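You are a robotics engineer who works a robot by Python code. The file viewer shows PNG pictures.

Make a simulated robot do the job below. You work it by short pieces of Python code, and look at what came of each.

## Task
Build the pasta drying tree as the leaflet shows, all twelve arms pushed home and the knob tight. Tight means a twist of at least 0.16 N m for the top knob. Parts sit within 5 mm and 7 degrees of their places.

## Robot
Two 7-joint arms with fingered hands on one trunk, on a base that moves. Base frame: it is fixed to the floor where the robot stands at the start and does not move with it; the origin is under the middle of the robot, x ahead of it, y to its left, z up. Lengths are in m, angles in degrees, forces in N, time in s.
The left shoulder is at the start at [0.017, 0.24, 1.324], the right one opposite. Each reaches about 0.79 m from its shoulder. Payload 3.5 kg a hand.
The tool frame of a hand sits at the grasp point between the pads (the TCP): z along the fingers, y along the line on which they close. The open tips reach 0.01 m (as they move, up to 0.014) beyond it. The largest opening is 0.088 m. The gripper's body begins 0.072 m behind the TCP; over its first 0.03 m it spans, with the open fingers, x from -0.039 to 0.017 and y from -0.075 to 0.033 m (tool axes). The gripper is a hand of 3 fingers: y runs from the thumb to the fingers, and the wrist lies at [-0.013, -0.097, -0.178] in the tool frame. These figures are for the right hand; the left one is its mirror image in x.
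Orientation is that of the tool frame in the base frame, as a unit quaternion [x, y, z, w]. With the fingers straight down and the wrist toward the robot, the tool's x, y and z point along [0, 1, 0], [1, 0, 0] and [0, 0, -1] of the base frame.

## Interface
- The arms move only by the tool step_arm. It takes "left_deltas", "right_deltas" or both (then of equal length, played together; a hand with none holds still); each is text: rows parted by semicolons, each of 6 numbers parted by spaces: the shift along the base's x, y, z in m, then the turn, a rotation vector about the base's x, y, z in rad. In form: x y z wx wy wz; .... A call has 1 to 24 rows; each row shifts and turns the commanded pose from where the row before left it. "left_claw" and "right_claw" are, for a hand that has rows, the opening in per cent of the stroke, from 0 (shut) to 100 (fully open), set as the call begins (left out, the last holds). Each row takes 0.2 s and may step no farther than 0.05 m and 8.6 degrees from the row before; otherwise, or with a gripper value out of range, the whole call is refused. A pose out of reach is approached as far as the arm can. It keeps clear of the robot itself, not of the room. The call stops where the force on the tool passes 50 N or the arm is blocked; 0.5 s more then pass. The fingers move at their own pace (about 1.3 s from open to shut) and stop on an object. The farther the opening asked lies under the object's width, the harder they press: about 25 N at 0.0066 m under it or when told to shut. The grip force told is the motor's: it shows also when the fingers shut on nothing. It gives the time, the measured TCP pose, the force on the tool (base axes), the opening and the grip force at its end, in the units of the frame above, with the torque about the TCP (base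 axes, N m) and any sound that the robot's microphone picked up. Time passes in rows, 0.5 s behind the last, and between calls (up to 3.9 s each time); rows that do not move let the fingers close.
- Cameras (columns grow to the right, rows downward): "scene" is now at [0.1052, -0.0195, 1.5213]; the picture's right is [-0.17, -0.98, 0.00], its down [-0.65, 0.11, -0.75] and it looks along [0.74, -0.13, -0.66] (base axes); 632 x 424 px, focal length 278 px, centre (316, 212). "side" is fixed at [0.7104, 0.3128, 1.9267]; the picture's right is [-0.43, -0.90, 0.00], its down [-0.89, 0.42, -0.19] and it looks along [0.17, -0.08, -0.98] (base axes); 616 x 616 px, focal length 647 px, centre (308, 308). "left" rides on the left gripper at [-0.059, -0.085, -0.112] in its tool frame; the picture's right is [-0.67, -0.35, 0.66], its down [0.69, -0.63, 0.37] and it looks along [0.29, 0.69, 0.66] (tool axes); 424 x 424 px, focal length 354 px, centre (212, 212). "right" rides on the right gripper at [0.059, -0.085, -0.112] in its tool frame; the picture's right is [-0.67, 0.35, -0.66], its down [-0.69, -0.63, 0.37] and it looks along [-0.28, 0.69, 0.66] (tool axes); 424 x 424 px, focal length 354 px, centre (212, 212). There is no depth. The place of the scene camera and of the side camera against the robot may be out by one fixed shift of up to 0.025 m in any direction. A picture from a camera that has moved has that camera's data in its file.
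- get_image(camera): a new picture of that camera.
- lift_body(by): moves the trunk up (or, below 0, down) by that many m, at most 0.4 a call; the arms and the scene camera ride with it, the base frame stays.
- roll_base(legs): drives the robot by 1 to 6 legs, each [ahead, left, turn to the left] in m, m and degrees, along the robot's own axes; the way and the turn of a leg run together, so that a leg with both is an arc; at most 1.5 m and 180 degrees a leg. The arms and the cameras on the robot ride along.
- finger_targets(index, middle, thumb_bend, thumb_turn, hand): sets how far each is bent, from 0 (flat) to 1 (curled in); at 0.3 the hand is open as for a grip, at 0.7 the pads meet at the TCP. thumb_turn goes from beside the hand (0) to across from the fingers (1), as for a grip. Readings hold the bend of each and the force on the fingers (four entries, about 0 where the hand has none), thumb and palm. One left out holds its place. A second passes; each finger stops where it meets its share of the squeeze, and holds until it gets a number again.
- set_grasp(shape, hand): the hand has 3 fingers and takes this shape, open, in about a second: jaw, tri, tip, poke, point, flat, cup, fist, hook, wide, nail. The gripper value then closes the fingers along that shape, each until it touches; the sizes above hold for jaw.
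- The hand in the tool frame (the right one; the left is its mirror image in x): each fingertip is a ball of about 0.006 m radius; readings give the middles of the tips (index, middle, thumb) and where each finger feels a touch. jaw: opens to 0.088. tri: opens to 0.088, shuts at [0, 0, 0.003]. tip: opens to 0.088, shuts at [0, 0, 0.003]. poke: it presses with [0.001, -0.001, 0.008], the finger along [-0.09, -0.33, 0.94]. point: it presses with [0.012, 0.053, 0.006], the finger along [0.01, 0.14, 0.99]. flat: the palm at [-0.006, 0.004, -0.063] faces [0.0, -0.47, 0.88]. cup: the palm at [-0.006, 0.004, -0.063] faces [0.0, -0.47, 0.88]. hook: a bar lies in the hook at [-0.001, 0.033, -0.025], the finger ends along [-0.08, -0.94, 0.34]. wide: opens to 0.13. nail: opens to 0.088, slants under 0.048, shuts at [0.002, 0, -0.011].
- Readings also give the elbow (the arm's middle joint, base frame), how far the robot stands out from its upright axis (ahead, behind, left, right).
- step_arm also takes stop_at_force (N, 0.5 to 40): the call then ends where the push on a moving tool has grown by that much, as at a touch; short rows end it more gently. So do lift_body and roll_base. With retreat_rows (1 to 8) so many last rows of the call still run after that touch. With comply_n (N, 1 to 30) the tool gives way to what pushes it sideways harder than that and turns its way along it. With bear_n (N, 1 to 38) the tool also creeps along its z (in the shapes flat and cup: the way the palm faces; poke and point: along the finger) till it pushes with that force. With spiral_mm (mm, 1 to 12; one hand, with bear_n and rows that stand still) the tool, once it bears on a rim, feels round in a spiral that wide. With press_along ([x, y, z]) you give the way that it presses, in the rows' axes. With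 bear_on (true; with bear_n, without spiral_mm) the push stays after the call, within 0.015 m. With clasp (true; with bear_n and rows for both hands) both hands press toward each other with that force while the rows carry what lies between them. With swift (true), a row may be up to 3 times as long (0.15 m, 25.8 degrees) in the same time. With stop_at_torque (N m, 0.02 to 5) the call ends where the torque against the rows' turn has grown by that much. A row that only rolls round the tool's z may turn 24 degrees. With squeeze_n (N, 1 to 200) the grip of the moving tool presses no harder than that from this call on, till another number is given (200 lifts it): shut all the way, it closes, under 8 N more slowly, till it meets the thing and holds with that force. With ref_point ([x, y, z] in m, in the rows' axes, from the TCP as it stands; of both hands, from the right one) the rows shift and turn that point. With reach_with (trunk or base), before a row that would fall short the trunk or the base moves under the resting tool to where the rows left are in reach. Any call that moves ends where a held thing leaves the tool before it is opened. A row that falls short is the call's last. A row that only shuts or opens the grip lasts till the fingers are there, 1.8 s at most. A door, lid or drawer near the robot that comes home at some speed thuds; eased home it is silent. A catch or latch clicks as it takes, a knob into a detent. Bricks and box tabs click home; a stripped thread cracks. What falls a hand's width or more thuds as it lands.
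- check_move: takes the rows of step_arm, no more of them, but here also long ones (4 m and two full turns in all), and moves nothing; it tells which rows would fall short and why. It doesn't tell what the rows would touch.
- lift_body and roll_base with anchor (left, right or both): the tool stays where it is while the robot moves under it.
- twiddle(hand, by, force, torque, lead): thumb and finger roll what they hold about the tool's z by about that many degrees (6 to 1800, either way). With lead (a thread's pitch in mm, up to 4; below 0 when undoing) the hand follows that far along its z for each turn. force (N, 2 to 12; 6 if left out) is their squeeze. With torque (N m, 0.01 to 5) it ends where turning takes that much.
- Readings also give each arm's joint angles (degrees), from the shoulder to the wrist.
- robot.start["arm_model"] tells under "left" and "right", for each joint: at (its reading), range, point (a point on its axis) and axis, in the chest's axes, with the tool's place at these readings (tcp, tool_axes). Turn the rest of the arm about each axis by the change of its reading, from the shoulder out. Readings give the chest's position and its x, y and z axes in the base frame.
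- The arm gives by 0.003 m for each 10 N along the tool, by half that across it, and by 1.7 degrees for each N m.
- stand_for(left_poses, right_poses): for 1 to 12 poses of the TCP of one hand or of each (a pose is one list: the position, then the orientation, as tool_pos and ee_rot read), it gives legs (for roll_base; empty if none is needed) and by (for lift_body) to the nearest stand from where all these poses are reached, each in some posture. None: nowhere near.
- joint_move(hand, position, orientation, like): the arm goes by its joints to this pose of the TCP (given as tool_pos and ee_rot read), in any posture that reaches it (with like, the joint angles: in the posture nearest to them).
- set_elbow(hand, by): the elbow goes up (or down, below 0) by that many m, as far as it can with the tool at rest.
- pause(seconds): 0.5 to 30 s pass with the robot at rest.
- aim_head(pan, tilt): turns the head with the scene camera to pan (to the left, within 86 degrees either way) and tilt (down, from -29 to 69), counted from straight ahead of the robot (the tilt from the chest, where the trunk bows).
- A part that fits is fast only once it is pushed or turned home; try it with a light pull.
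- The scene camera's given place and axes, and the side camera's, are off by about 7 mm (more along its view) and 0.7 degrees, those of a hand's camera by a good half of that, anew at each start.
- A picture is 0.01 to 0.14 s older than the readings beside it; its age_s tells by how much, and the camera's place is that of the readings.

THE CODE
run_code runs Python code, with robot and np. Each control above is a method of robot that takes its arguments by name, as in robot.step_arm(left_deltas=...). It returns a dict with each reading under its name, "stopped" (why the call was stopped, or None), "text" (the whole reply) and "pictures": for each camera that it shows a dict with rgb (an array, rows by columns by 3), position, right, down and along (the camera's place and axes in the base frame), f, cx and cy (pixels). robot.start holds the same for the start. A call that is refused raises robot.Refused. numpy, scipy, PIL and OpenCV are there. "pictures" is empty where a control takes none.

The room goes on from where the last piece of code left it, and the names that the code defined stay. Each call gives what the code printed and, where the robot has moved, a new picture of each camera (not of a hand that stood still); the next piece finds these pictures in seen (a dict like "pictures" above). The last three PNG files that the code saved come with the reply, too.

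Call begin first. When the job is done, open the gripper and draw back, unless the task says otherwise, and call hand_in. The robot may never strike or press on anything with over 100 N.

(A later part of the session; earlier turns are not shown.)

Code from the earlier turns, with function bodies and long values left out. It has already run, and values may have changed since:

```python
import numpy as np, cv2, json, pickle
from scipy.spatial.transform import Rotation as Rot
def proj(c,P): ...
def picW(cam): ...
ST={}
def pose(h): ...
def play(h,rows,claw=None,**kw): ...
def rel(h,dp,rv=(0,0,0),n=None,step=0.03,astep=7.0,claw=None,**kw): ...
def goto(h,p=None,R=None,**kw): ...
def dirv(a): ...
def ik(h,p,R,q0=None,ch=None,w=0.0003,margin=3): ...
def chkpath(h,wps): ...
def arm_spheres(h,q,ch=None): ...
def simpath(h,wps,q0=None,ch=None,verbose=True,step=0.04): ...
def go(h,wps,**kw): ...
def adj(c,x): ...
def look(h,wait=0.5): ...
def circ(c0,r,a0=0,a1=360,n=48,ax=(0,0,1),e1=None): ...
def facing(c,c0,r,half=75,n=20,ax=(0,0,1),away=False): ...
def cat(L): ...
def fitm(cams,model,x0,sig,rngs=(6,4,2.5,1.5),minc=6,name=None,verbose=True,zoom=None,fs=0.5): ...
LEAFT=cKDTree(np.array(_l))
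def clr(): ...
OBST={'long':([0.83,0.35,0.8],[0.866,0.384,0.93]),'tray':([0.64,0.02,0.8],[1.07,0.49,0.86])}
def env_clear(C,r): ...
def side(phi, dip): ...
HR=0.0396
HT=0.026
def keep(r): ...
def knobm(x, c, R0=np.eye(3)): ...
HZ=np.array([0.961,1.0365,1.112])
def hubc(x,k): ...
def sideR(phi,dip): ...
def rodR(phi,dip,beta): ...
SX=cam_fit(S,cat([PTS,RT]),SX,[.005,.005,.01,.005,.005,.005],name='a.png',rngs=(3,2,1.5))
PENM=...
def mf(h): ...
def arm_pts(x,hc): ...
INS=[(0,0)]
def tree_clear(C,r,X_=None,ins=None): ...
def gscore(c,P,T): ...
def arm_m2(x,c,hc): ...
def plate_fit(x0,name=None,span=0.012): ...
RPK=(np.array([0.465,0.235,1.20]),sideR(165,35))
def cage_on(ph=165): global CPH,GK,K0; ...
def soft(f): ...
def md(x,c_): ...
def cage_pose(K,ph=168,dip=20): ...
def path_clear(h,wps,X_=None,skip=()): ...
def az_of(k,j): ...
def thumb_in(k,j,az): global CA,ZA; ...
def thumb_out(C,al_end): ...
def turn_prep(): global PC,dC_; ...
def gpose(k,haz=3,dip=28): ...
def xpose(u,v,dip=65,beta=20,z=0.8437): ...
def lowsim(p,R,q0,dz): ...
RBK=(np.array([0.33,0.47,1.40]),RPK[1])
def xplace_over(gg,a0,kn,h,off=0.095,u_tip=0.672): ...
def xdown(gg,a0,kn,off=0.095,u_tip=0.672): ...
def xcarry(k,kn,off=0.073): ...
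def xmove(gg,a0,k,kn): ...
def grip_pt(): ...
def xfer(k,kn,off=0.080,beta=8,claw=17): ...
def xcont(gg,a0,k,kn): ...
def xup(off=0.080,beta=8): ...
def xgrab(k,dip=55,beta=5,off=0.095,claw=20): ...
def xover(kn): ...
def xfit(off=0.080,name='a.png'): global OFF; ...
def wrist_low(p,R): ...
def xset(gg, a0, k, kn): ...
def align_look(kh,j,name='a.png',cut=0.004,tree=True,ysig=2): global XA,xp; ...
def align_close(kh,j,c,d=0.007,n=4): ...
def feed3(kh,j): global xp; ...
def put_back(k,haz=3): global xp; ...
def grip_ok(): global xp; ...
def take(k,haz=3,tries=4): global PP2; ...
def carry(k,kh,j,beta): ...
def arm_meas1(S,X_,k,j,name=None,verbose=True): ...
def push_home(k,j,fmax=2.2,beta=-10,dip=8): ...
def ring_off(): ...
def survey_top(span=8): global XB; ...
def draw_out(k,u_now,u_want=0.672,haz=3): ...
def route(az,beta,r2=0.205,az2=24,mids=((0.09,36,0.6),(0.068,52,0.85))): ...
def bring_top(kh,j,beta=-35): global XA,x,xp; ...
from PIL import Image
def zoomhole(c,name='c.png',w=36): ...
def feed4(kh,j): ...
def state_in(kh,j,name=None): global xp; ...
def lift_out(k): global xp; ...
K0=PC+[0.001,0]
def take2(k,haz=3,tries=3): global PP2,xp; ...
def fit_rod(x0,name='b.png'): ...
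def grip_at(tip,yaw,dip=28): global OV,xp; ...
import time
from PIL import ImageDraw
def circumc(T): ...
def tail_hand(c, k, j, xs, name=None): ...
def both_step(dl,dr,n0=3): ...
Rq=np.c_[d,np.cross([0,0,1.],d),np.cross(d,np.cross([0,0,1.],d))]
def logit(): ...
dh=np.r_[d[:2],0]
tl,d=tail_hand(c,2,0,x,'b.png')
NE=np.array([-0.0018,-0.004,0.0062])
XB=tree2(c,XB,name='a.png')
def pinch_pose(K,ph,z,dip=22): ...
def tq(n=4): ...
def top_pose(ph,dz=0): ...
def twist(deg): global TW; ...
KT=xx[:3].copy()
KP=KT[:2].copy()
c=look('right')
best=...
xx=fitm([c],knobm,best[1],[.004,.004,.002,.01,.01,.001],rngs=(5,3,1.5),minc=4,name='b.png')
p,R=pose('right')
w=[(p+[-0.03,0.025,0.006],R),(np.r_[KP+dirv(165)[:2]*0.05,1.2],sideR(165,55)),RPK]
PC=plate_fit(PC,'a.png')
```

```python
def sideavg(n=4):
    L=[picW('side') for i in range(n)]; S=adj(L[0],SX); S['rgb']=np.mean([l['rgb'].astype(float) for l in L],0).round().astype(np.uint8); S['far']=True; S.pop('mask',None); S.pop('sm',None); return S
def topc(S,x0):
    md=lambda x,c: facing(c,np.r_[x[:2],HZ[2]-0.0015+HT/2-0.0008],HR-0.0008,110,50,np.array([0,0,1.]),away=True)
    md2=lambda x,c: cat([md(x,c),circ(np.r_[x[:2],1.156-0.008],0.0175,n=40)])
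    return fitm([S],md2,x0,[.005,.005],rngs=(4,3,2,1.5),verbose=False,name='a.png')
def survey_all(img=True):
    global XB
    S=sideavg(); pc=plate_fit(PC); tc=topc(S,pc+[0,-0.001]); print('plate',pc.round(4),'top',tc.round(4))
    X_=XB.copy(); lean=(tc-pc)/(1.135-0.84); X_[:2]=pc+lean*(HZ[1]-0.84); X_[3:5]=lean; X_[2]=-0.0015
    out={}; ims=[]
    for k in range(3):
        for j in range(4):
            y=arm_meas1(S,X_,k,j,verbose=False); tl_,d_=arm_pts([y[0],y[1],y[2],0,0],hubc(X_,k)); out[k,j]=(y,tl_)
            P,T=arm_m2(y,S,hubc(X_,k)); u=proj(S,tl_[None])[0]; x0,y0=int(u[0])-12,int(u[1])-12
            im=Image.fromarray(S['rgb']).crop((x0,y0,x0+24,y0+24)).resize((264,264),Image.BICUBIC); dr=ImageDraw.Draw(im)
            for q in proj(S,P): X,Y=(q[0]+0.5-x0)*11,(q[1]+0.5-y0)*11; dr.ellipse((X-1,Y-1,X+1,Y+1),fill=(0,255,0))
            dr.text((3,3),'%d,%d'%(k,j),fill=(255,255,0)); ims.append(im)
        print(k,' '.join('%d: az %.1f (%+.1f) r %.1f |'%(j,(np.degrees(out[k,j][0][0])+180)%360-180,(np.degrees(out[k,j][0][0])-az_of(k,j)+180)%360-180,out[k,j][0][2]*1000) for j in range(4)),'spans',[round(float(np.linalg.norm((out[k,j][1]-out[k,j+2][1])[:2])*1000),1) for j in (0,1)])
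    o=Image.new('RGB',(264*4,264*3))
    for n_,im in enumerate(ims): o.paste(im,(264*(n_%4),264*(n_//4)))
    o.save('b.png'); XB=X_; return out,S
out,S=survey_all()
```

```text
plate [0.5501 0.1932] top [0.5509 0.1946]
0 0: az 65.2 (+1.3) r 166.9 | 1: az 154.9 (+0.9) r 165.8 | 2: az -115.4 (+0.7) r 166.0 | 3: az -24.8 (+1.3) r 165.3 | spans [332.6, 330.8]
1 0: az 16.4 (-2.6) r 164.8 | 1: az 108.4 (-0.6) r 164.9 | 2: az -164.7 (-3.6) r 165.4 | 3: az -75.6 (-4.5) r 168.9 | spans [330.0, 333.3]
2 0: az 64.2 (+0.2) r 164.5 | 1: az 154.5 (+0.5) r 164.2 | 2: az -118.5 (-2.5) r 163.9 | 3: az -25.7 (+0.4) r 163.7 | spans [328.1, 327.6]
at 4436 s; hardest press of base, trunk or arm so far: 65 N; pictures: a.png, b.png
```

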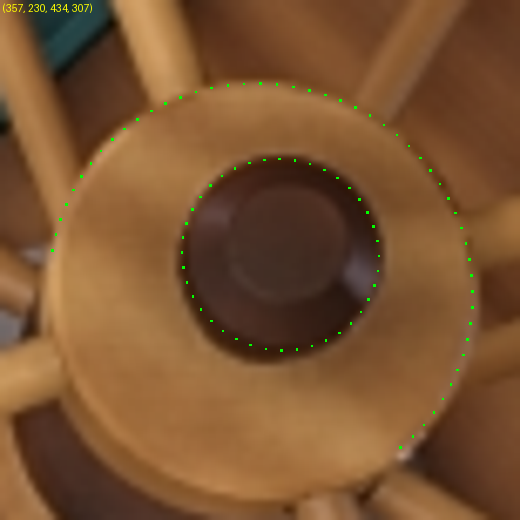

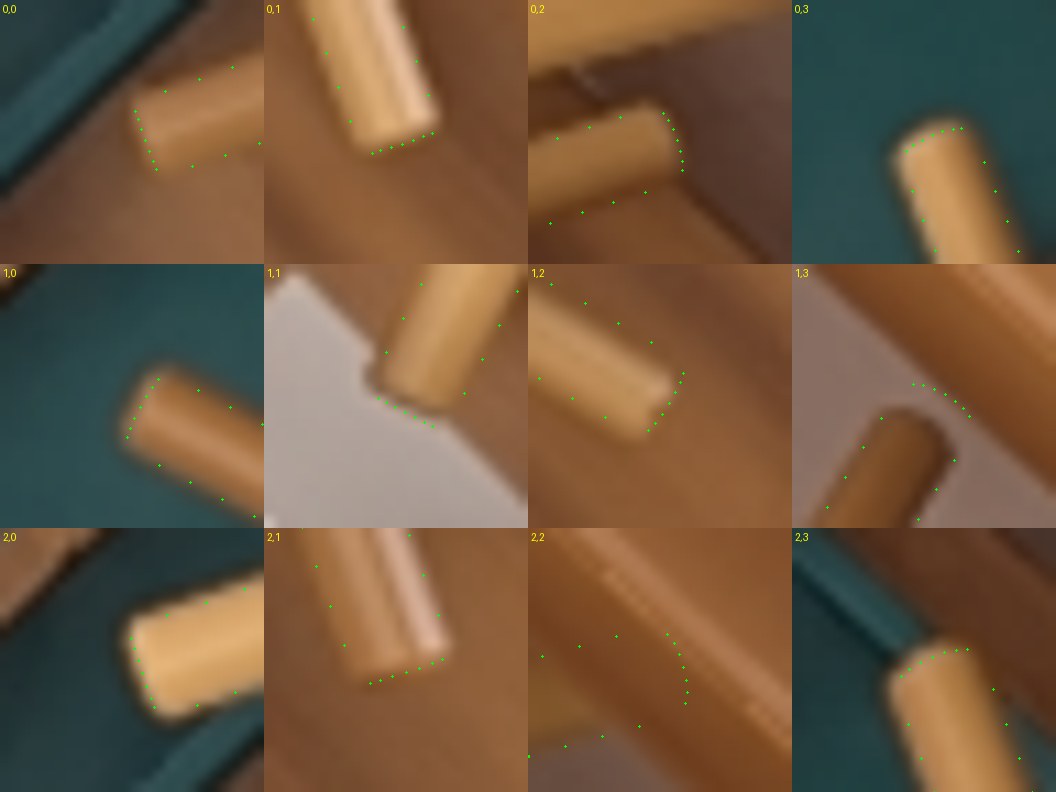

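```python
w=[RPK]; print(path_clear('right',w),chkpath('right',w)[:40]); simpath('right',w)
soft(lambda: go('right',w,stop_at_force=3))
XB[3:5]=np.clip(XB[3:5],-0.006,0.006)
cage_on(165)
if ST['right_elbow'][2]<1.14: keep(robot.set_elbow(hand='right',by=float(1.17-ST['right_elbow'][2])))
def behind(k,j,beta,dip=8):
    global tl,d,dh,Rq,NE,xs_
    S=adj(picW('side'),SX); S['far']=True; S.pop('mask',None); xs_=arm_meas1(S,XB,k,j); tail,d=arm_pts([xs_[0],xs_[1],xs_[2],0,0],hubc(XB,k)); az=(np.degrees(xs_[0])+180)%360-180
    R=rodR(az,dip,beta); p0=tail-R@np.array([0.0,0.003,0.009]); wps=[(p0+d*0.05+[0,0,0.004],R),(p0+d*0.016,R)]
    t=chkpath('left',wps+[(p0-d*0.01,R)]); m=path_clear('left',wps,skip=[(k,j)]); print(m,t[:30]); assert 'every row' in t and m[0]>0.02
    soft(lambda: go('left',wps[:1],claw=0,squeeze_n=5,stop_at_force=3)); soft(lambda: go('left',wps[1:],stop_at_force=2))
    c=look('left'); c['mask']=PENM; tl,d=tail_hand(c,k,j,xs_,'b.png'); T=np.array(ST['left_fingertips']); print(T.tolist())
    dh=np.r_[d[:2],0]; Rq=np.c_[d,np.cross([0,0,1.],d),np.cross(d,np.cross([0,0,1.],d))]; return T
T=behind(0,0,-35); clr()
```

```text
(0.087, (0, np.float64(1.0), 0.016)) every row is in reach
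right fingertips a
   [0.465 0.235 1.2  ] [ 87.  69. -72. 102.  76. -39. 115.] err 0.000 0.0 {'counter': 0.364, 'wall': 0.208, 'shelf': 0.117, 'leaf': 0.139, 'tray': 0.374, 'post': 0.066} elbow [0.13 0.57 1.29]
knob [-0.0014  0.0002  0.0019]
cage 0.0153 [0.0, 0.0, 0.1, 0.1, 0.0, 0.1]
arm 0 0 az 65.3 az-hole 1.3 r 0.1669
(0.047, (0, np.float64(0.18), 0.012)) every row is in reach
left fin
tail corr [  0.3  -2.3  -9.3 -29.6]
[[-0.0061, 0.003, 0.0044], [0.0094, 0.002, 0.0024], [-0.0004, -0.0039, 0.0011]]
left {'counter': 0.091, 'wall': 0.377, 'shelf': 0.411, 'leaf': 0.071, 'tray': 0.057, 'post': 0.119} elbow [0.93 0.56 1.06]
right {'counter': 0.307, 'wall': 0.163, 'shelf': 0.159, 'leaf': 0.061, 'tray': 0.288, 'post': -0.001} elbow [0.21 0.51 1.19]
at 4469 s; hardest press of base, trunk or arm so far: 65 N; pictures: scene, right, left, side, c.png, b.png
```

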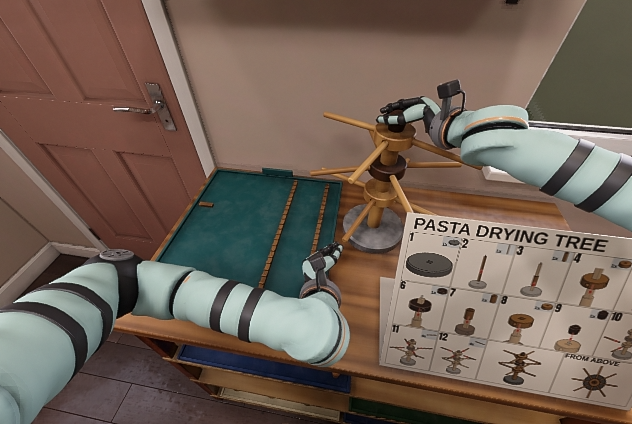

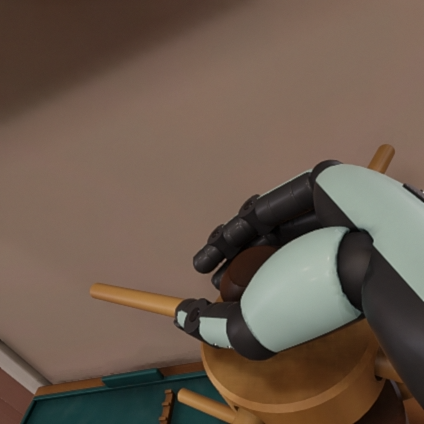

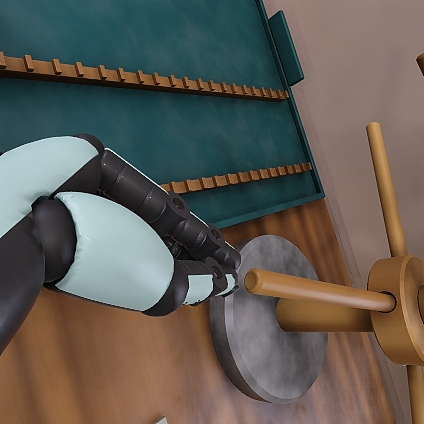

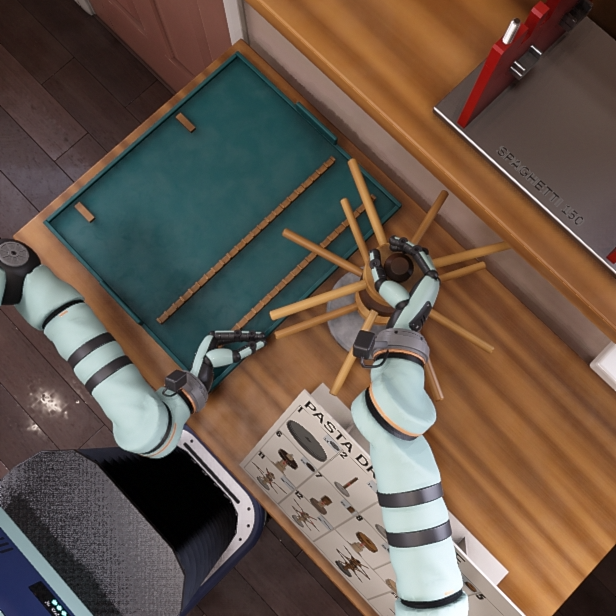

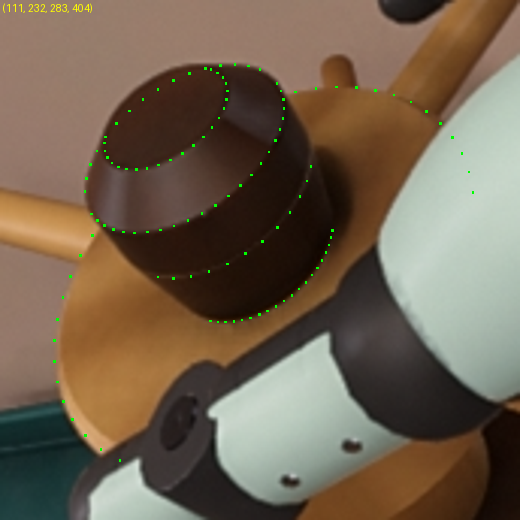

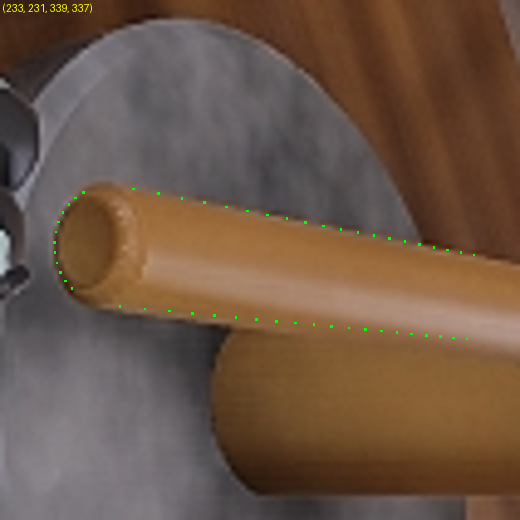

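```python
p,R=pose('left'); NE=np.array([-0.0048,0.002,0.0104])
soft(lambda: rel('left',tl+d*0.004+[0,0,0.001]-(p+R@NE),n=4,stop_at_force=2))
PR0=pose('right')[0].copy(); LOG=[]
for i in range(16):
    both_step(-d*0.001,dh*(0.0007 if i<9 else 0.0003)); FL=logit()
    if FL[0]>6 or np.linalg.norm(FL[1:])>2.5: break
print(plate_fit(PC))
```

```text
s 1.6 sr -0.3 L [-0.2 -0.2  0.4] [0.  0.1 0. ] R [-0.2  0.1  0.1] [0.  0.1 0.  0. ]
s 2.0 sr -0.1 L [-0.1  0.1  0.2] [0. 0. 0.] R [ 0.3 -0.5  0. ] [0.1 0.1 0.1 0. ]
s 0.9 sr -0.1 L [ 0.3  0.2 -0.1] [0.  0.  0.1] R [0.3 0.2 0.2] [0. 0. 0. 0.]
s -0.8 sr 2.2 L [0.6 0.  0.4] [0.  0.1 0.1] R [-0.   0.5  0.1] [0. 0. 0. 0.]
s -2.1 sr 3.5 L [0.2 0.  0.2] [0. 0. 0.] R [ 0.3 -0.2 -0.3] [0. 0. 0. 0.]
s -2.6 sr 3.3 L [ 1.1 -0.3 -0.7] [0.1 0.  0.1] R [-0.3  0.2  0.3] [0.1 0.  0.  0. ]
s -4.6 sr 4.6 L [1.2 0.  0.1] [0.1 0.  0.1] R [-0.4 -0.2  0.1] [0.  0.3 0.  0. ]
s -4.3 sr 4.6 L [ 1.1 -0.2 -0.3] [0.1 0.  0. ] R [-0.6  0.1 -0.1] [0.  0.2 0.1 0. ]
s -4.6 sr 6.4 L [ 2.  -0.1 -0. ] [0.1 0.1 0. ] R [-0.7 -0.4  0.5] [0.1 0.8 0.  0.1]
s -5.3 sr 6.6 L [ 3.8 -0.1  0.4] [0. 0. 0.] R [-1.7  0.1 -0.5] [0.1 1.5 0.1 0. ]
s -5.6 sr 6.7 L [ 5.2 -0.3  0.1] [9.8 0.  0.1] R [-2.   0.2 -0.5] [0. 2. 0. 0.]
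s -6.4 sr 6.7 L [ 7.4 -0.1  0.4] [11.5  0.1  0. ] R [-2.3 -0.2 -0.4] [0.  2.7 0.1 0.1]
[0.5502 0.1932]
at 4487 s; hardest press of base, trunk or arm so far: 65 N; pictures: scene, right, left, side
```

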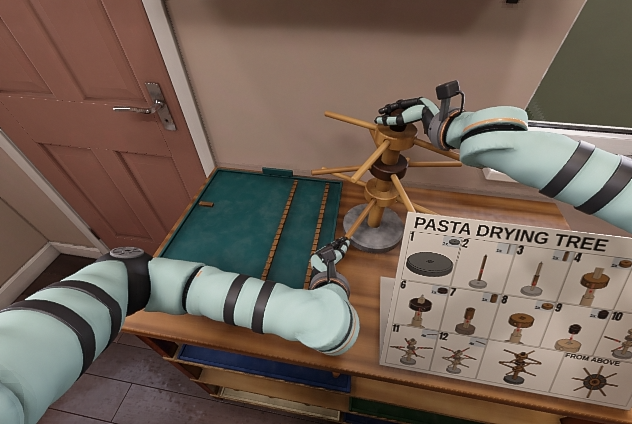

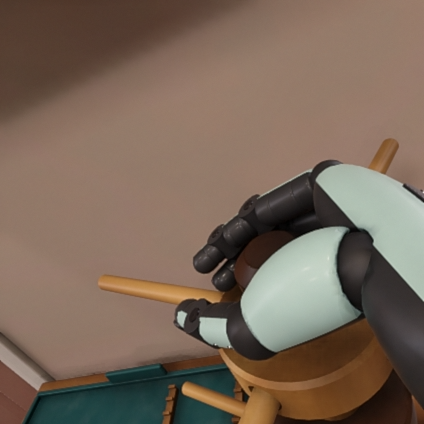

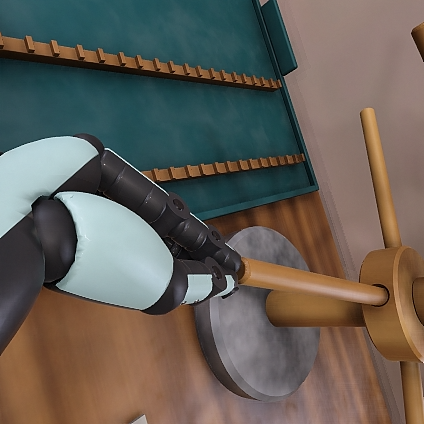

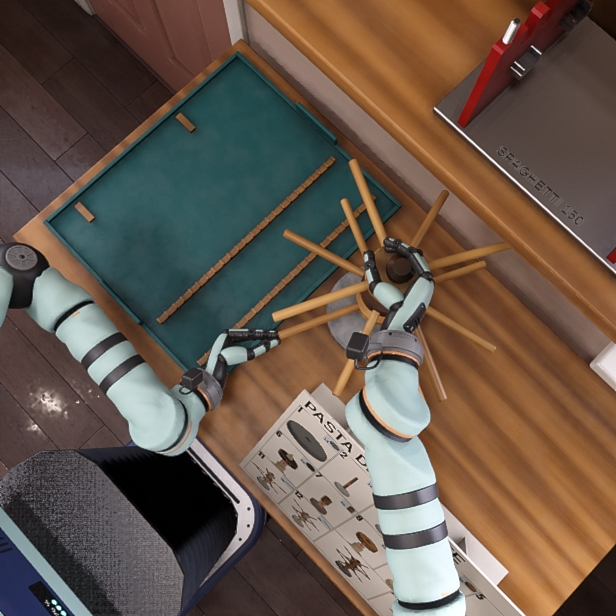

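```python
for i in range(3): both_step(d*0.003,-dh*0.0027,n0=1)
soft(lambda: rel('left',d*0.015,n=5)); soft(lambda: rel('left',d*0.035+[0,0,0.008],n=3,stop_at_force=3))
w=[(np.array([0.74,0.38,1.0]),rodR(40,10,-20))]; m=path_clear('left',w); print(m); assert m[0]>0.03
soft(lambda: go('left',w,stop_at_force=3))
S=adj(picW('side'),SX); S['far']=True; S.pop('mask',None); arm_meas1(S,XB,0,0)
T=behind(1,0,-10); clr()
```

```text
(0.064, (0, np.float64(0.12), 0.016))
arm 0 0 az 65.7 az-hole 1.7 r 0.1630
arm 1 0 az 16.5 az-hole -2.4 r 0.1643
(0.104, (1, np.float64(1.0), 0.016)) every row is in reach
left fin
tail corr [ 0.4  0.  -2.3 -3.5]
[[-0.007, 0.0018, 0.0031], [0.0094, 0.002, 0.0024], [0.0012, -0.0037, 0.0018]]
left {'counter': 0.177, 'wall': 0.226, 'shelf': 0.293, 'leaf': 0.21, 'tray': 0.143, 'post': 0.134} elbow [1.05 0.6  1.17]
right {'counter': 0.306, 'wall': 0.163, 'shelf': 0.16, 'leaf': 0.06, 'tray': 0.287, 'post': -0.002} elbow [0.21 0.51 1.18]
at 4508 s; hardest press of base, trunk or arm so far: 65 N; pictures: scene, right, left, side, b.png
```

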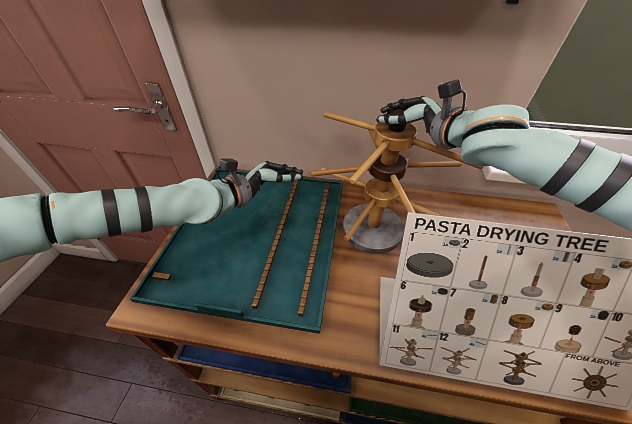

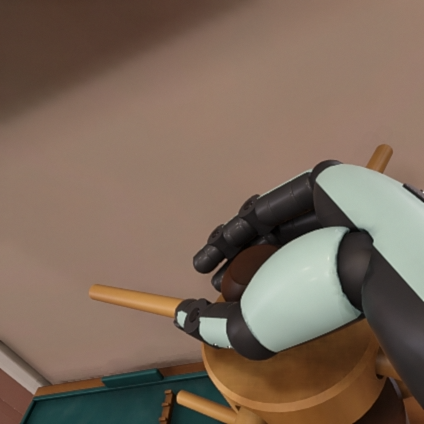

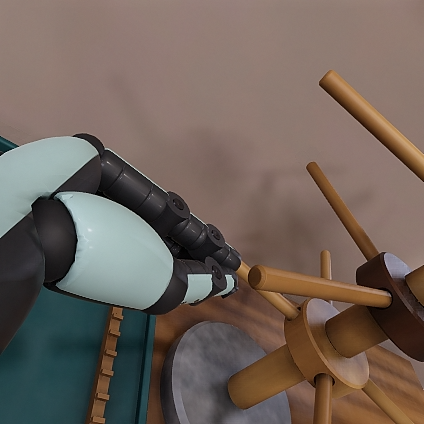

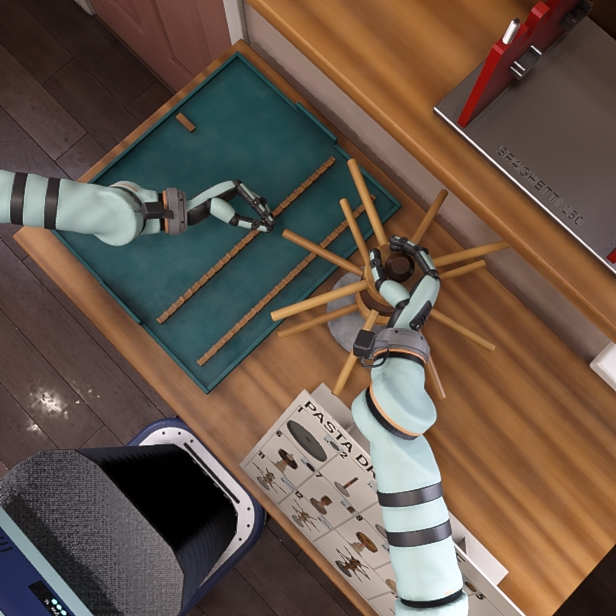

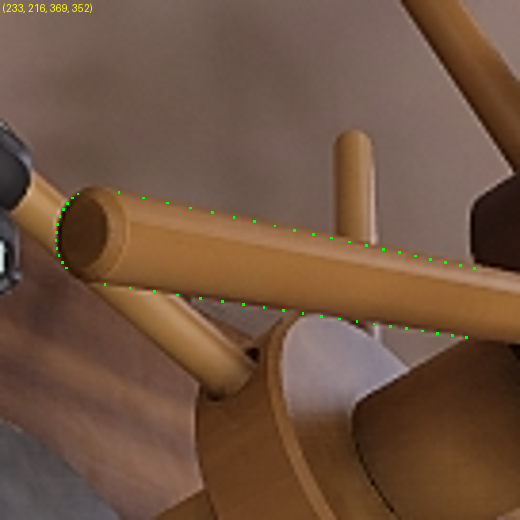

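```python
p,R=pose('left'); NE=np.array([-0.005,0.0015,0.0091])
soft(lambda: rel('left',tl+d*0.004+[0,0,0.001]-(p+R@NE),n=4,stop_at_force=2))
PR0=pose('right')[0].copy(); LOG=[]; nst=0
for i in range(18):
    both_step(-d*0.001,dh*(0.0009 if i<11 else 0.0004)); FL=logit(); nst+=1
    if FL[0]>6 or np.linalg.norm(FL[1:])>2.5: break
print(plate_fit(PC))
```

```text
s 1.6 sr -0.1 L [-0.2  0.1  0.1] [0. 0. 0.] R [-0.1 -0.1  0.3] [0.  0.1 0.1 0.1]
s 0.0 sr 0.5 L [-0.4  0.   0.1] [0. 0. 0.] R [-0.2  0.   0.2] [0.1 0.1 0.  0.1]
s 0.2 sr 2.4 L [0.1 0.1 0.2] [0.1 0.  0.1] R [-0.1 -0.2  0. ] [0.1 0.  0.  0. ]
s -1.7 sr 3.8 L [ 0.2  0.1 -0.1] [0.1 0.  0. ] R [ 0.3 -0.2  0. ] [0.  0.1 0.  0. ]
s -1.1 sr 4.1 L [ 0.5  0.1 -0.2] [0.1 0.  0.1] R [0.2 0.1 0.1] [0.  0.  0.1 0.1]
s -2.2 sr 4.1 L [ 0.3 -0.2 -0. ] [0.1 0.1 0. ] R [ 0.   0.  -0.1] [0. 0. 0. 0.]
s -2.6 sr 5.8 L [0.1 0.2 0.4] [0. 0. 0.] R [-0.4  0.   0.1] [0.  0.  0.1 0. ]
s -3.3 sr 5.8 L [0.5 0.2 0.2] [0. 0. 0.] R [-0.2 -0.1 -0.1] [0.1 0.  0.1 0. ]
s -4.8 sr 6.4 L [ 0.7 -0.3 -0.1] [0. 0. 0.] R [ 0.2 -0.2 -0. ] [0.  0.1 0.1 0.1]
s -5.2 sr 7.6 L [1.  0.1 0.4] [0.  0.  0.1] R [-0.2 -0.4  0. ] [0.1 0.1 0.  0. ]
s -7.8 sr 8.2 L [ 0.2 -0.2  0.1] [0.  0.  0.1] R [-0.1  0.2  0.1] [0.  0.1 0.  0.1]
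s -9.2 sr 8.2 L [ 0.2  0.2 -0.1] [0.  0.  0.1] R [ 0.4  0.  -0. ] [0.1 0.1 0.1 0. ]
s -9.4 sr 9.5 L [-0.3  0.  -0.2] [0.1 0.  0. ] R [ 0.1  0.4 -0.3] [0. 0. 0. 0.]
s -11.8 sr 9.5 L [-0.1 -0.2  0.2] [0. 0. 0.] R [ 0.  -0.4 -0. ] [0.  0.  0.1 0. ]
s -11.9 sr 9.5 L [-0.3  0.  -0.1] [0. 0. 0.] R [0.4 0.  0.1] [0.  0.1 0.  0. ]
s -12.4 sr 11.9 L [-0.1  0.4  0.3] [0. 0. 0.] R [-0.3 -0.4  0.3] [0.1 0.1 0.  0.1]
s -12.9 sr 11.9 L [ 0.3 -0.3 -0.3] [0.  0.  0.1] R [ 0.1 -0.3  0.2] [0.  0.2 0.  0.1]
s -15.1 sr 12.4 L [ 0.2  0.1 -0.1] [0.  0.  0.1] R [-0.3 -0.   0.1] [0.1 0.3 0.  0.1]
[0.5503 0.1932]
at 4540 s; hardest press of base, trunk or arm so far: 65 N; pictures: scene, right, left, side
```

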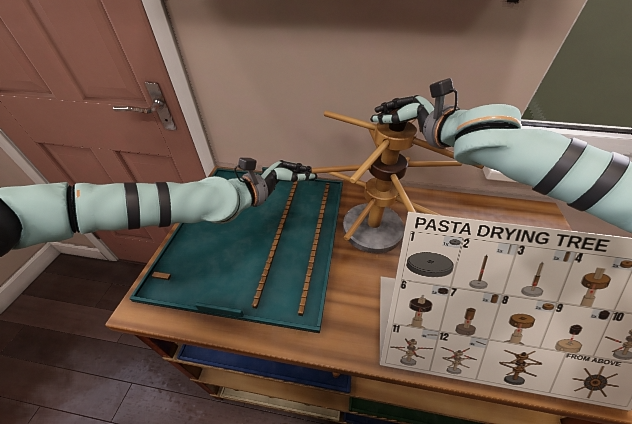

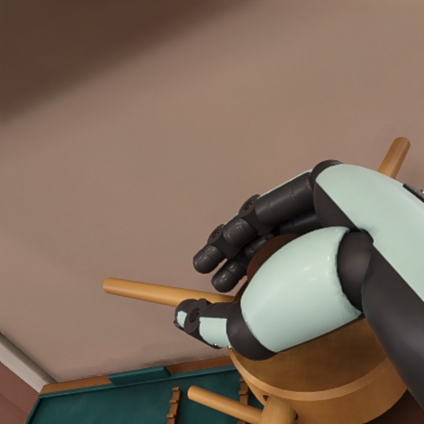

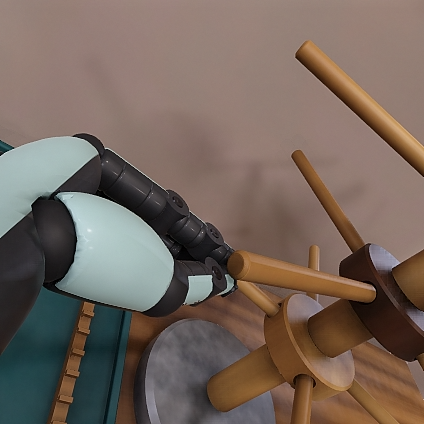

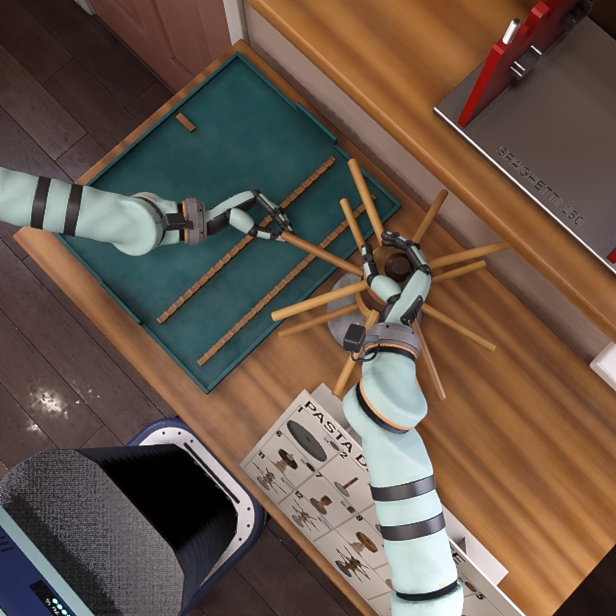

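```python
soft(lambda: rel('left',[0,0,-0.003],n=3,stop_at_force=2)); soft(lambda: rel('left',d*0.031+[0,0,0.002],n=8,stop_at_force=2))
S=adj(picW('side'),SX); S['far']=True; S.pop('mask',None); xs_=arm_meas1(S,XB,1,0)
c=look('left'); c['mask']=PENM; tl,d=tail_hand(c,1,0,xs_,'b.png'); T=np.array(ST['left_fingertips']); print(T.tolist())
p,R=pose('left'); NE=np.array([-0.006,0.0015,0.0091])
soft(lambda: rel('left',tl+d*0.004+[0,0,0.0015]-(p+R@NE),n=4,stop_at_force=2))
LOG=[]
for i in range(12):
    both_step(-d*0.001,dh*0.0004); FL=logit()
    if FL[0]>5 or np.linalg.norm(FL[1:])>2.5: break
print(plate_fit(PC))
```

```text
arm 1 0 az 18.6 az-hole -0.3 r 0.1634
tail corr [ 0.6 -0.7 -0.6  0.2]
[[-0.0052, 0.0026, 0.0035], [0.0094, 0.002, 0.0024], [0.0007, -0.0035, 0.0023]]
s 3.2 sr 12.5 L [-0.5  0.1 -0.1] [0. 0. 0.] R [-0.2  0.   0.2] [0.  0.2 0.  0. ]
s 2.7 sr 12.9 L [ 0.1 -0.2 -0.2] [0. 0. 0.] R [-0.3 -0.3  0.3] [0.1 0.2 0.  0. ]
s 2.4 sr 12.1 L [-0.5 -0.5 -0.1] [0. 0. 0.] R [-0.1 -0.5 -0.1] [0.  0.2 0.1 0.1]
s 1.5 sr 12.6 L [0.7 0.  0.1] [0.1 0.  0. ] R [ 0.1 -0.2 -0.4] [0.  0.4 0.  0. ]
s -1.4 sr 12.7 L [ 0.6 -0.1 -0.2] [0. 0. 0.] R [-0.2  0.  -0.1] [0.  0.3 0.  0.1]
s -1.7 sr 12.7 L [ 0.9 -0.1  0.4] [0.  0.  0.1] R [-0.2 -0.3 -0.1] [0.1 0.4 0.  0. ]
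s -1.6 sr 14.2 L [0.4 0.3 0.2] [0. 0. 0.] R [-0.4  0.   0.5] [0.  0.2 0.  0.1]
s -2.4 sr 13.2 L [0.4 0.5 0.2] [0.1 0.  0. ] R [-0.2 -0.2  0.1] [0.  0.2 0.1 0. ]
s -3.8 sr 14.8 L [1.  0.2 0.5] [0.1 0.  0. ] R [-0.3 -0.  -0.1] [0.  0.5 0.  0.2]
s -5.8 sr 13.7 L [2.  0.  0.4] [0. 0. 0.] R [-0.7 -0.1  0.4] [0.  0.6 0.  0.7]
s -6.1 sr 13.9 L [3.2 0.3 0.8] [0.  0.1 0.1] R [-1.6 -0.1  1. ] [0.1 0.6 0.1 1.5]
s -6.2 sr 13.9 L [3.5 0.4 0.8] [0.  0.1 0. ] R [-1.5 -0.   1.2] [0.1 0.7 0.  1.7]
[0.5502 0.1935]
at 4562 s; hardest press of base, trunk or arm so far: 65 N; pictures: scene, left, side, b.png
```

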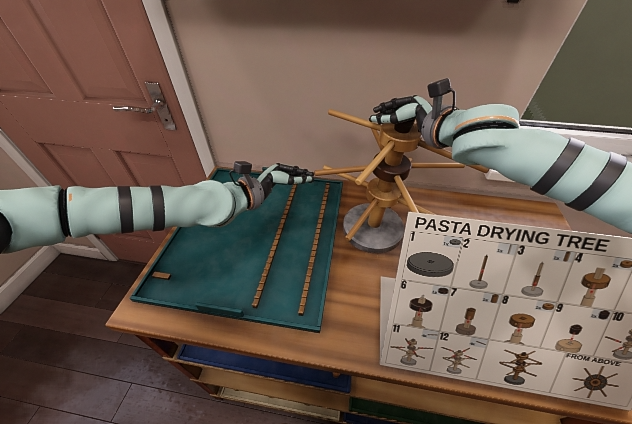

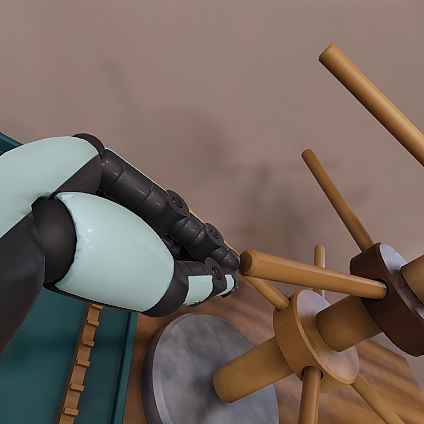

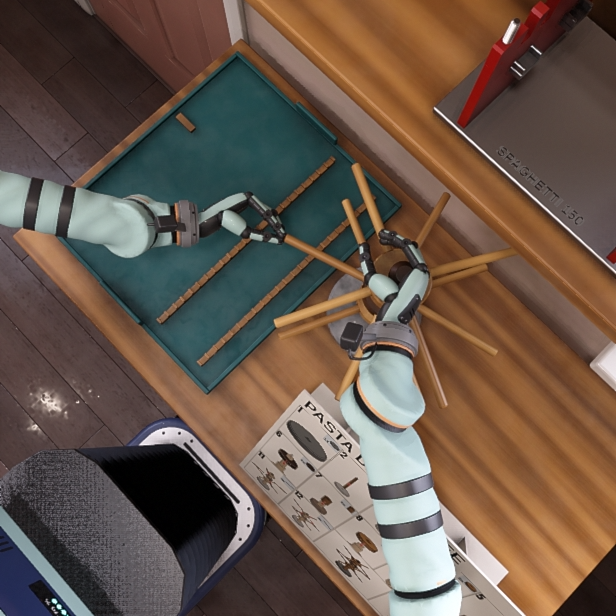

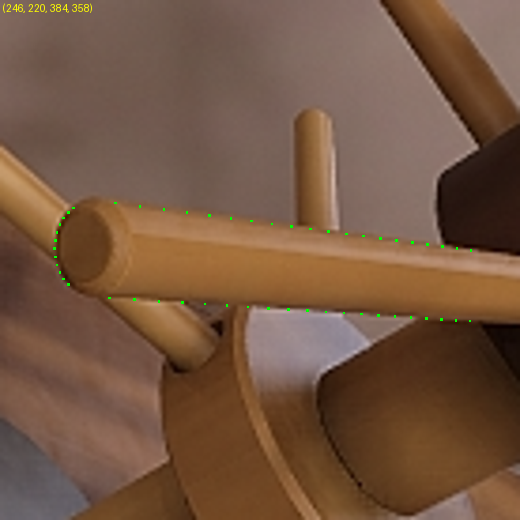

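```python
for i in range(4): both_step(d*0.003,-dh*0.001,n0=1)
soft(lambda: rel('left',d*0.012,n=4)); soft(lambda: rel('left',d*0.035+[0,0,0.005],n=3,stop_at_force=3))
soft(lambda: goto('right',*cage_pose(K0,165),n=5,stop_at_force=3))
ring_off(); soft(lambda: go('right',[RBK],stop_at_force=3))
out,S=survey_all()
```

```text
ring off (0.031, (0, np.float64(0.25), 0.016))
plate [0.5501 0.1932] top [0.55   0.1934]
0 0: az 65.2 (+1.2) r 163.7 | 1: az 155.5 (+1.5) r 166.0 | 2: az -115.3 (+0.7) r 166.5 | 3: az -24.8 (+1.2) r 165.3 | spans [329.9, 331.0]
1 0: az 17.6 (-1.4) r 163.7 | 1: az 109.8 (+0.9) r 164.8 | 2: az -163.5 (-2.4) r 165.9 | 3: az -74.8 (-3.7) r 165.0 | spans [329.3, 329.3]
2 0: az 64.6 (+0.6) r 164.4 | 1: az 154.8 (+0.9) r 164.4 | 2: az -118.6 (-2.5) r 162.7 | 3: az -25.5 (+0.6) r 163.8 | spans [326.7, 328.0]
at 4592 s; hardest press of base, trunk or arm so far: 65 N; pictures: scene, right, left, side, a.png, b.png
```

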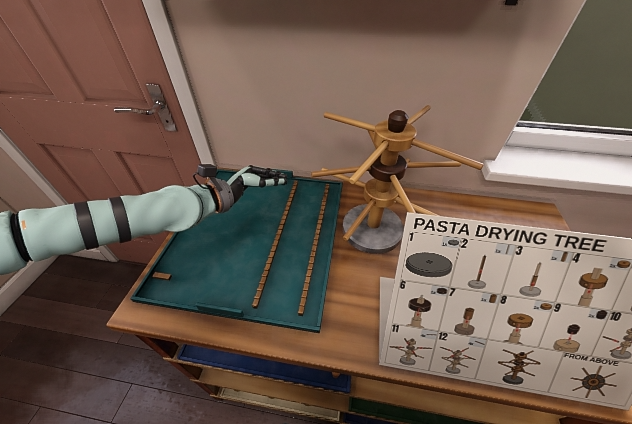

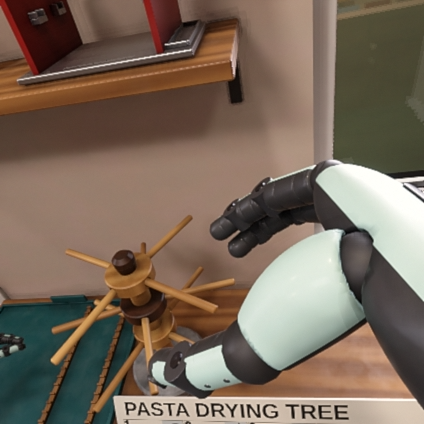

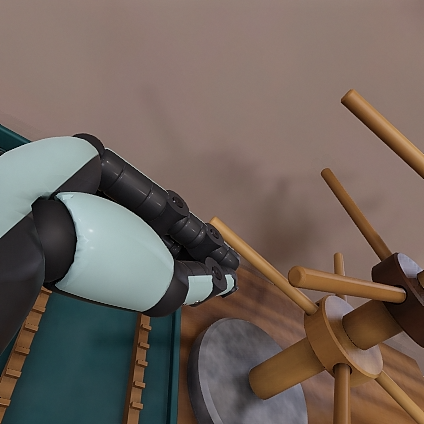

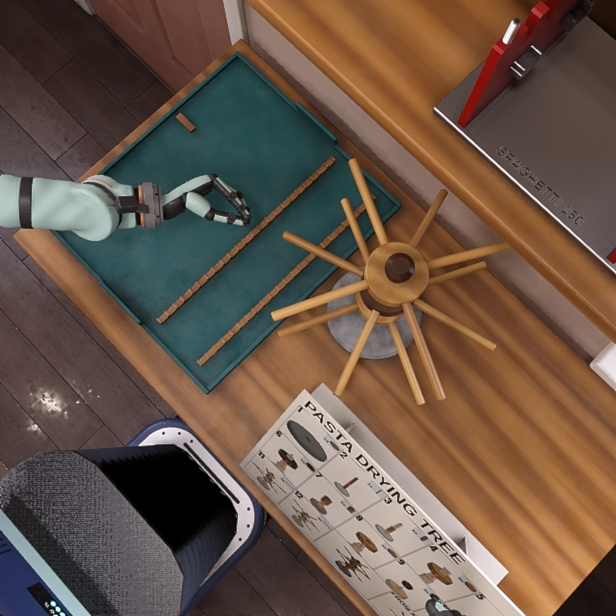

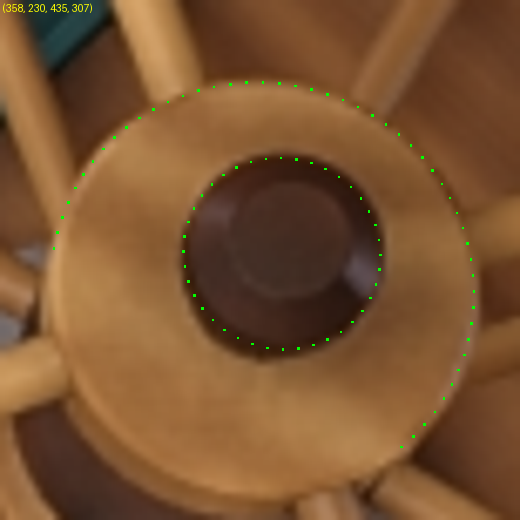

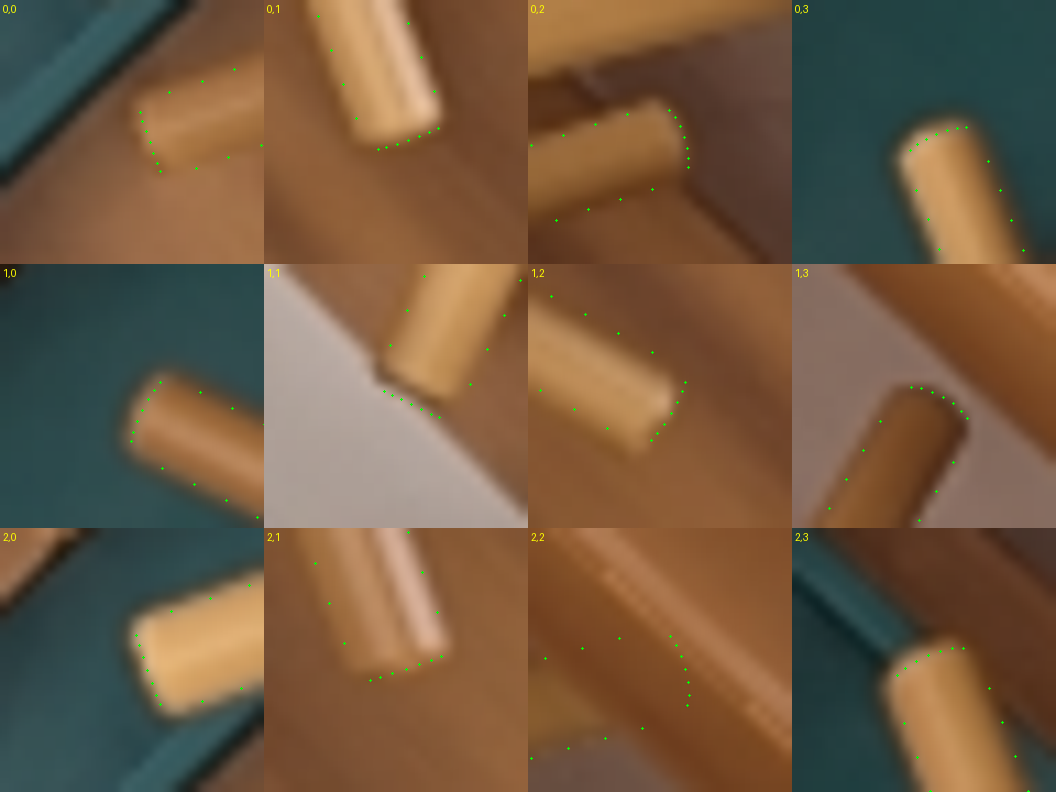

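```python
for h in ('right','left'):
    C,r=arm_spheres(h,ST[h+'_joint angles']); p,R=pose(h); L=(C-p)@R
    print(h,len(C)); print(np.c_[L,r].round(3).tolist())
print(OBST, LEAFT.data.min(0),LEAFT.data.max(0))
# window sill corner from two cameras
Ss=adj(picW('side'),SX); cr=look('right',0)
def rayW(c,u,v):
    d_=c['along']+c['right']*(u-c['cx'])/c['f']+c['down']*(v-c['cy'])/c['f']; return c['position'],d_/np.linalg.norm(d_)
sc=picW('scene')
def tri2(r1,r2):
    (p1,d1),(p2,d2)=r1,r2; A=np.c_[d1,-d2]; s=np.linalg.lstsq(A,p2-p1,rcond=None)[0]; return (p1+d1*s[0]).round(3),(p2+d2*s[1]).round(3)
print(tri2(rayW(Ss,591,364),rayW(sc,487,177)))
```

```text
right 22
[[0.001, 0.044, -0.011, 0.016], [0.001, -0.046, -0.011, 0.012], [0.001, 0.039, -0.051, 0.022], [0.001, -0.041, -0.051, 0.02], [-0.009, 0.004, -0.091, 0.03], [-0.009, -0.046, -0.096, 0.035], [-0.012, -0.066, -0.136, 0.042], [-0.012, -0.098, -0.179, 0.055], [0.063, -0.091, -0.122, 0.024], [0.036, -0.076, -0.127, 0.012], [-0.18, -0.292, -0.024, 0.055], [-0.193, -0.283, -0.07, 0.055], [-0.206, -0.275, -0.116, 0.055], [-0.219, -0.266, -0.161, 0.055], [-0.232, -0.257, -0.207, 0.055], [-0.246, -0.249, -0.253, 0.055], [-0.211, -0.226, -0.242, 0.05], [-0.178, -0.205, -0.232, 0.05], [-0.145, -0.184, -0.221, 0.05], [-0.112, -0.163, -0.211, 0.05], [-0.08, -0.142, -0.201, 0.05], [-0.047, -0.121, -0.19, 0.05]]
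left 22
[[-0.001, 0.042, -0.011, 0.016], [-0.001, -0.048, -0.011, 0.012], [-0.001, 0.037, -0.051, 0.022], [-0.001, -0.043, -0.051, 0.02], [0.009, 0.002, -0.091, 0.03], [0.009, -0.048, -0.096, 0.035], [0.012, -0.068, -0.136, 0.042], [0.013, -0.1, -0.179, 0.055], [-0.063, -0.093, -0.121, 0.024], [-0.036, -0.078, -0.126, 0.012], [-0.07, -0.461, -0.254, 0.055], [-0.06, -0.424, -0.284, 0.055], [-0.051, -0.387, -0.314, 0.055], [-0.041, -0.35, -0.344, 0.055], [-0.032, -0.313, -0.373, 0.055], [-0.022, -0.276, -0.403, 0.055], [-0.017, -0.25, -0.369, 0.05], [-0.012, -0.225, -0.338, 0.05], [-0.007, -0.2, -0.307, 0.05], [-0.003, -0.175, -0.275, 0.05], [0.002, -0.151, -0.244, 0.05], [0.007, -0.126, -0.213, 0.05]]
{'tray': ([0.64, 0.02, 0.8], [1.07, 0.49, 0.86]), 'post': ([0.5, 0.165, 0.8], [0.59, 0.252, 1.14])} [0.09  0.327 0.825] [0.525 0.527 1.085]
(array([0.263, 0.035, 0.938]), array([0.256, 0.038, 0.938]))
at 4592 s; hardest press of base, trunk or arm so far: 65 N; pictures: none, as the robot has not moved
```

```python
OBST['sill']=([-0.4,-0.1,0.89],[0.27,0.045,0.97])
def spheres_shut(h,q,p,R):
    C,r=arm_spheres(h,q); L=np.array([[0,0.02,-0.025],[0,-0.022,-0.025],[0,0.032,-0.051],[0,-0.038,-0.051]]); C=C.copy(); r=r.copy(); C[:4]=p+L@R.T; r[:4]=[0.018,0.012,0.022,0.02]; return C,r
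def handR(h,haz,dip,roll):
    R=(side if h=='left' else sideR)(haz,dip); return Rot.from_rotvec(R[:,2]*np.radians(roll)).as_matrix()@R
def evalpose(h,p,R,q0,kj):
    q,e1,e2=ik(h,p,R,q0)
    if e1>0.001 or e2>0.5: return None
    C,r=spheres_shut(h,q,p,R); e=env_clear(C,r); e.pop('post'); da,dhub=tree_clear(C,r,None,[i for i in INS if i!=kj]); ds,_=tree_clear(C,r,None,[kj])
    e['arms']=round(float(da.min()),3); e['hub']=round(float(dhub.min()),3); e['self']=round(float(ds.min()),3); return q,e
def search(h,kj,hazs,dips,rolls,q0,top=5):
    y,tail=out[kj]; d_=dirv(np.degrees(y[0])); res=[]
    for haz in hazs:
        for dip in dips:
            for roll in rolls:
                R=handR(h,haz,dip,roll); ang=np.degrees(np.arccos(-R[:,2]@d_))
                if ang>66: continue
                p=tail+d_*0.008-R[:,2]*0.003; o=evalpose(h,p,R,q0,kj)
                if o is None or o[1]['self']<0.003: continue
                q,e=o; m=min(v for k,v in e.items() if k!='self'); res.append((min(m,0.06)-ang*1e-4,haz,dip,roll,round(ang),np.round(q).tolist(),e))
    res.sort(key=lambda z:-z[0])
    for r_ in res[:top]: print(kj,r_[1:])
    return res
QR=np.array([87,69,-72,102,76,-39,115.]); QL=np.array(ST['left_joint angles'])
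t0=time.time()
r03=search('left',(0,3),(-20,-10,0,10,20),(10,25,40),(-20,0,20),QL,3)
r12=search('right',(1,2),(165,180,195),(15,30,45),(-20,0,20),QR,3)
r01=search('right',(0,1),(140,155,170,185),(25,40,55),(-40,-20,0,20),QR,3); print(time.time()-t0)
```

```text
(0, 3) (10, 10, -20, 36, [60.0, 24.0, -40.0, 28.0, 140.0, -39.0, 24.0], {'counter': 0.103, 'wall': 0.109, 'shelf': 0.308, 'leaf': 0.294, 'tray': 0.069, 'sill': 0.455, 'arms': 0.079, 'hub': 0.134, 'self': 0.019})
(0, 3) (10, 25, -20, 42, [66.0, 33.0, -62.0, 41.0, 124.0, -29.0, 46.0], {'counter': 0.116, 'wall': 0.108, 'shelf': 0.284, 'leaf': 0.277, 'tray': 0.082, 'sill': 0.454, 'arms': 0.065, 'hub': 0.13, 'self': 0.019})
(0, 3) (20, 10, -20, 46, [76.0, 36.0, -107.0, 48.0, 74.0, 20.0, 121.0], {'counter': 0.103, 'wall': 0.119, 'shelf': 0.309, 'leaf': 0.279, 'tray': 0.069, 'sill': 0.455, 'arms': 0.06, 'hub': 0.129, 'self': 0.019})
(1, 2) (165, 45, 20, 53, [77.0, 53.0, -75.0, 68.0, 92.0, -43.0, 96.0], {'counter': 0.2, 'wall': 0.135, 'shelf': 0.181, 'leaf': 0.055, 'tray': 0.317, 'sill': 0.114, 'arms': 0.051, 'hub': 0.122, 'self': 0.018})
(1, 2) (180, 45, 20, 47, [71.0, 47.0, -58.0, 54.0, 109.0, -54.0, 62.0], {'counter': 0.2, 'wall': 0.122, 'shelf': 0.178, 'leaf': 0.044, 'tray': 0.318, 'sill': 0.11, 'arms': 0.072, 'hub': 0.132, 'self': 0.017})
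(1, 2) (195, 45, 20, 45, [74.0, 35.0, -43.0, 29.0, 119.0, -73.0, 34.0], {'counter': 0.2, 'wall': 0.111, 'shelf': 0.179, 'leaf': 0.043, 'tray': 0.314, 'sill': 0.11, 'arms': 0.085, 'hub': 0.137, 'self': 0.015})
(0, 1) (140, 25, 0, 29, [26.0, 49.0, -39.0, 106.0, 5.0, -46.0, 150.0], {'counter': 0.122, 'wall': 0.278, 'shelf': 0.364, 'leaf': -0.022, 'tray': 0.263, 'sill': 0.214, 'arms': 0.093, 'hub': 0.143, 'self': 0.02})
(0, 1) (185, 55, 20, 60, [72.0, 65.0, -84.0, 93.0, 82.0, -36.0, 90.0], {'counter': 0.129, 'wall': 0.24, 'shelf': 0.271, 'leaf': -0.02, 'tray': 0.273, 'sill': 0.185, 'arms': 0.034, 'hub': 0.128, 'self': 0.017})
(0, 1) (155, 55, 20, 55, [71.0, 62.0, -81.0, 103.0, 59.0, -64.0, 150.0], {'counter': 0.129, 'wall': 0.263, 'shelf': 0.289, 'leaf': -0.021, 'tray': 0.264, 'sill': 0.202, 'arms': 0.029, 'hub': 0.119, 'self': 0.019})
22.297338724136353
at 4592 s; hardest press of base, trunk or arm so far: 65 N; pictures: none, as the robot has not moved
```

```python
t0=time.time()
r02=search('right',(0,2),(185,200,215,230),(0,15,30,45,60),(-120,-90,-60,-30,0,30,60),QR,8); print(time.time()-t0)
```

```text
33.16172456741333
at 4592 s; hardest press of base, trunk or arm so far: 65 N; pictures: none, as the robot has not moved
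```

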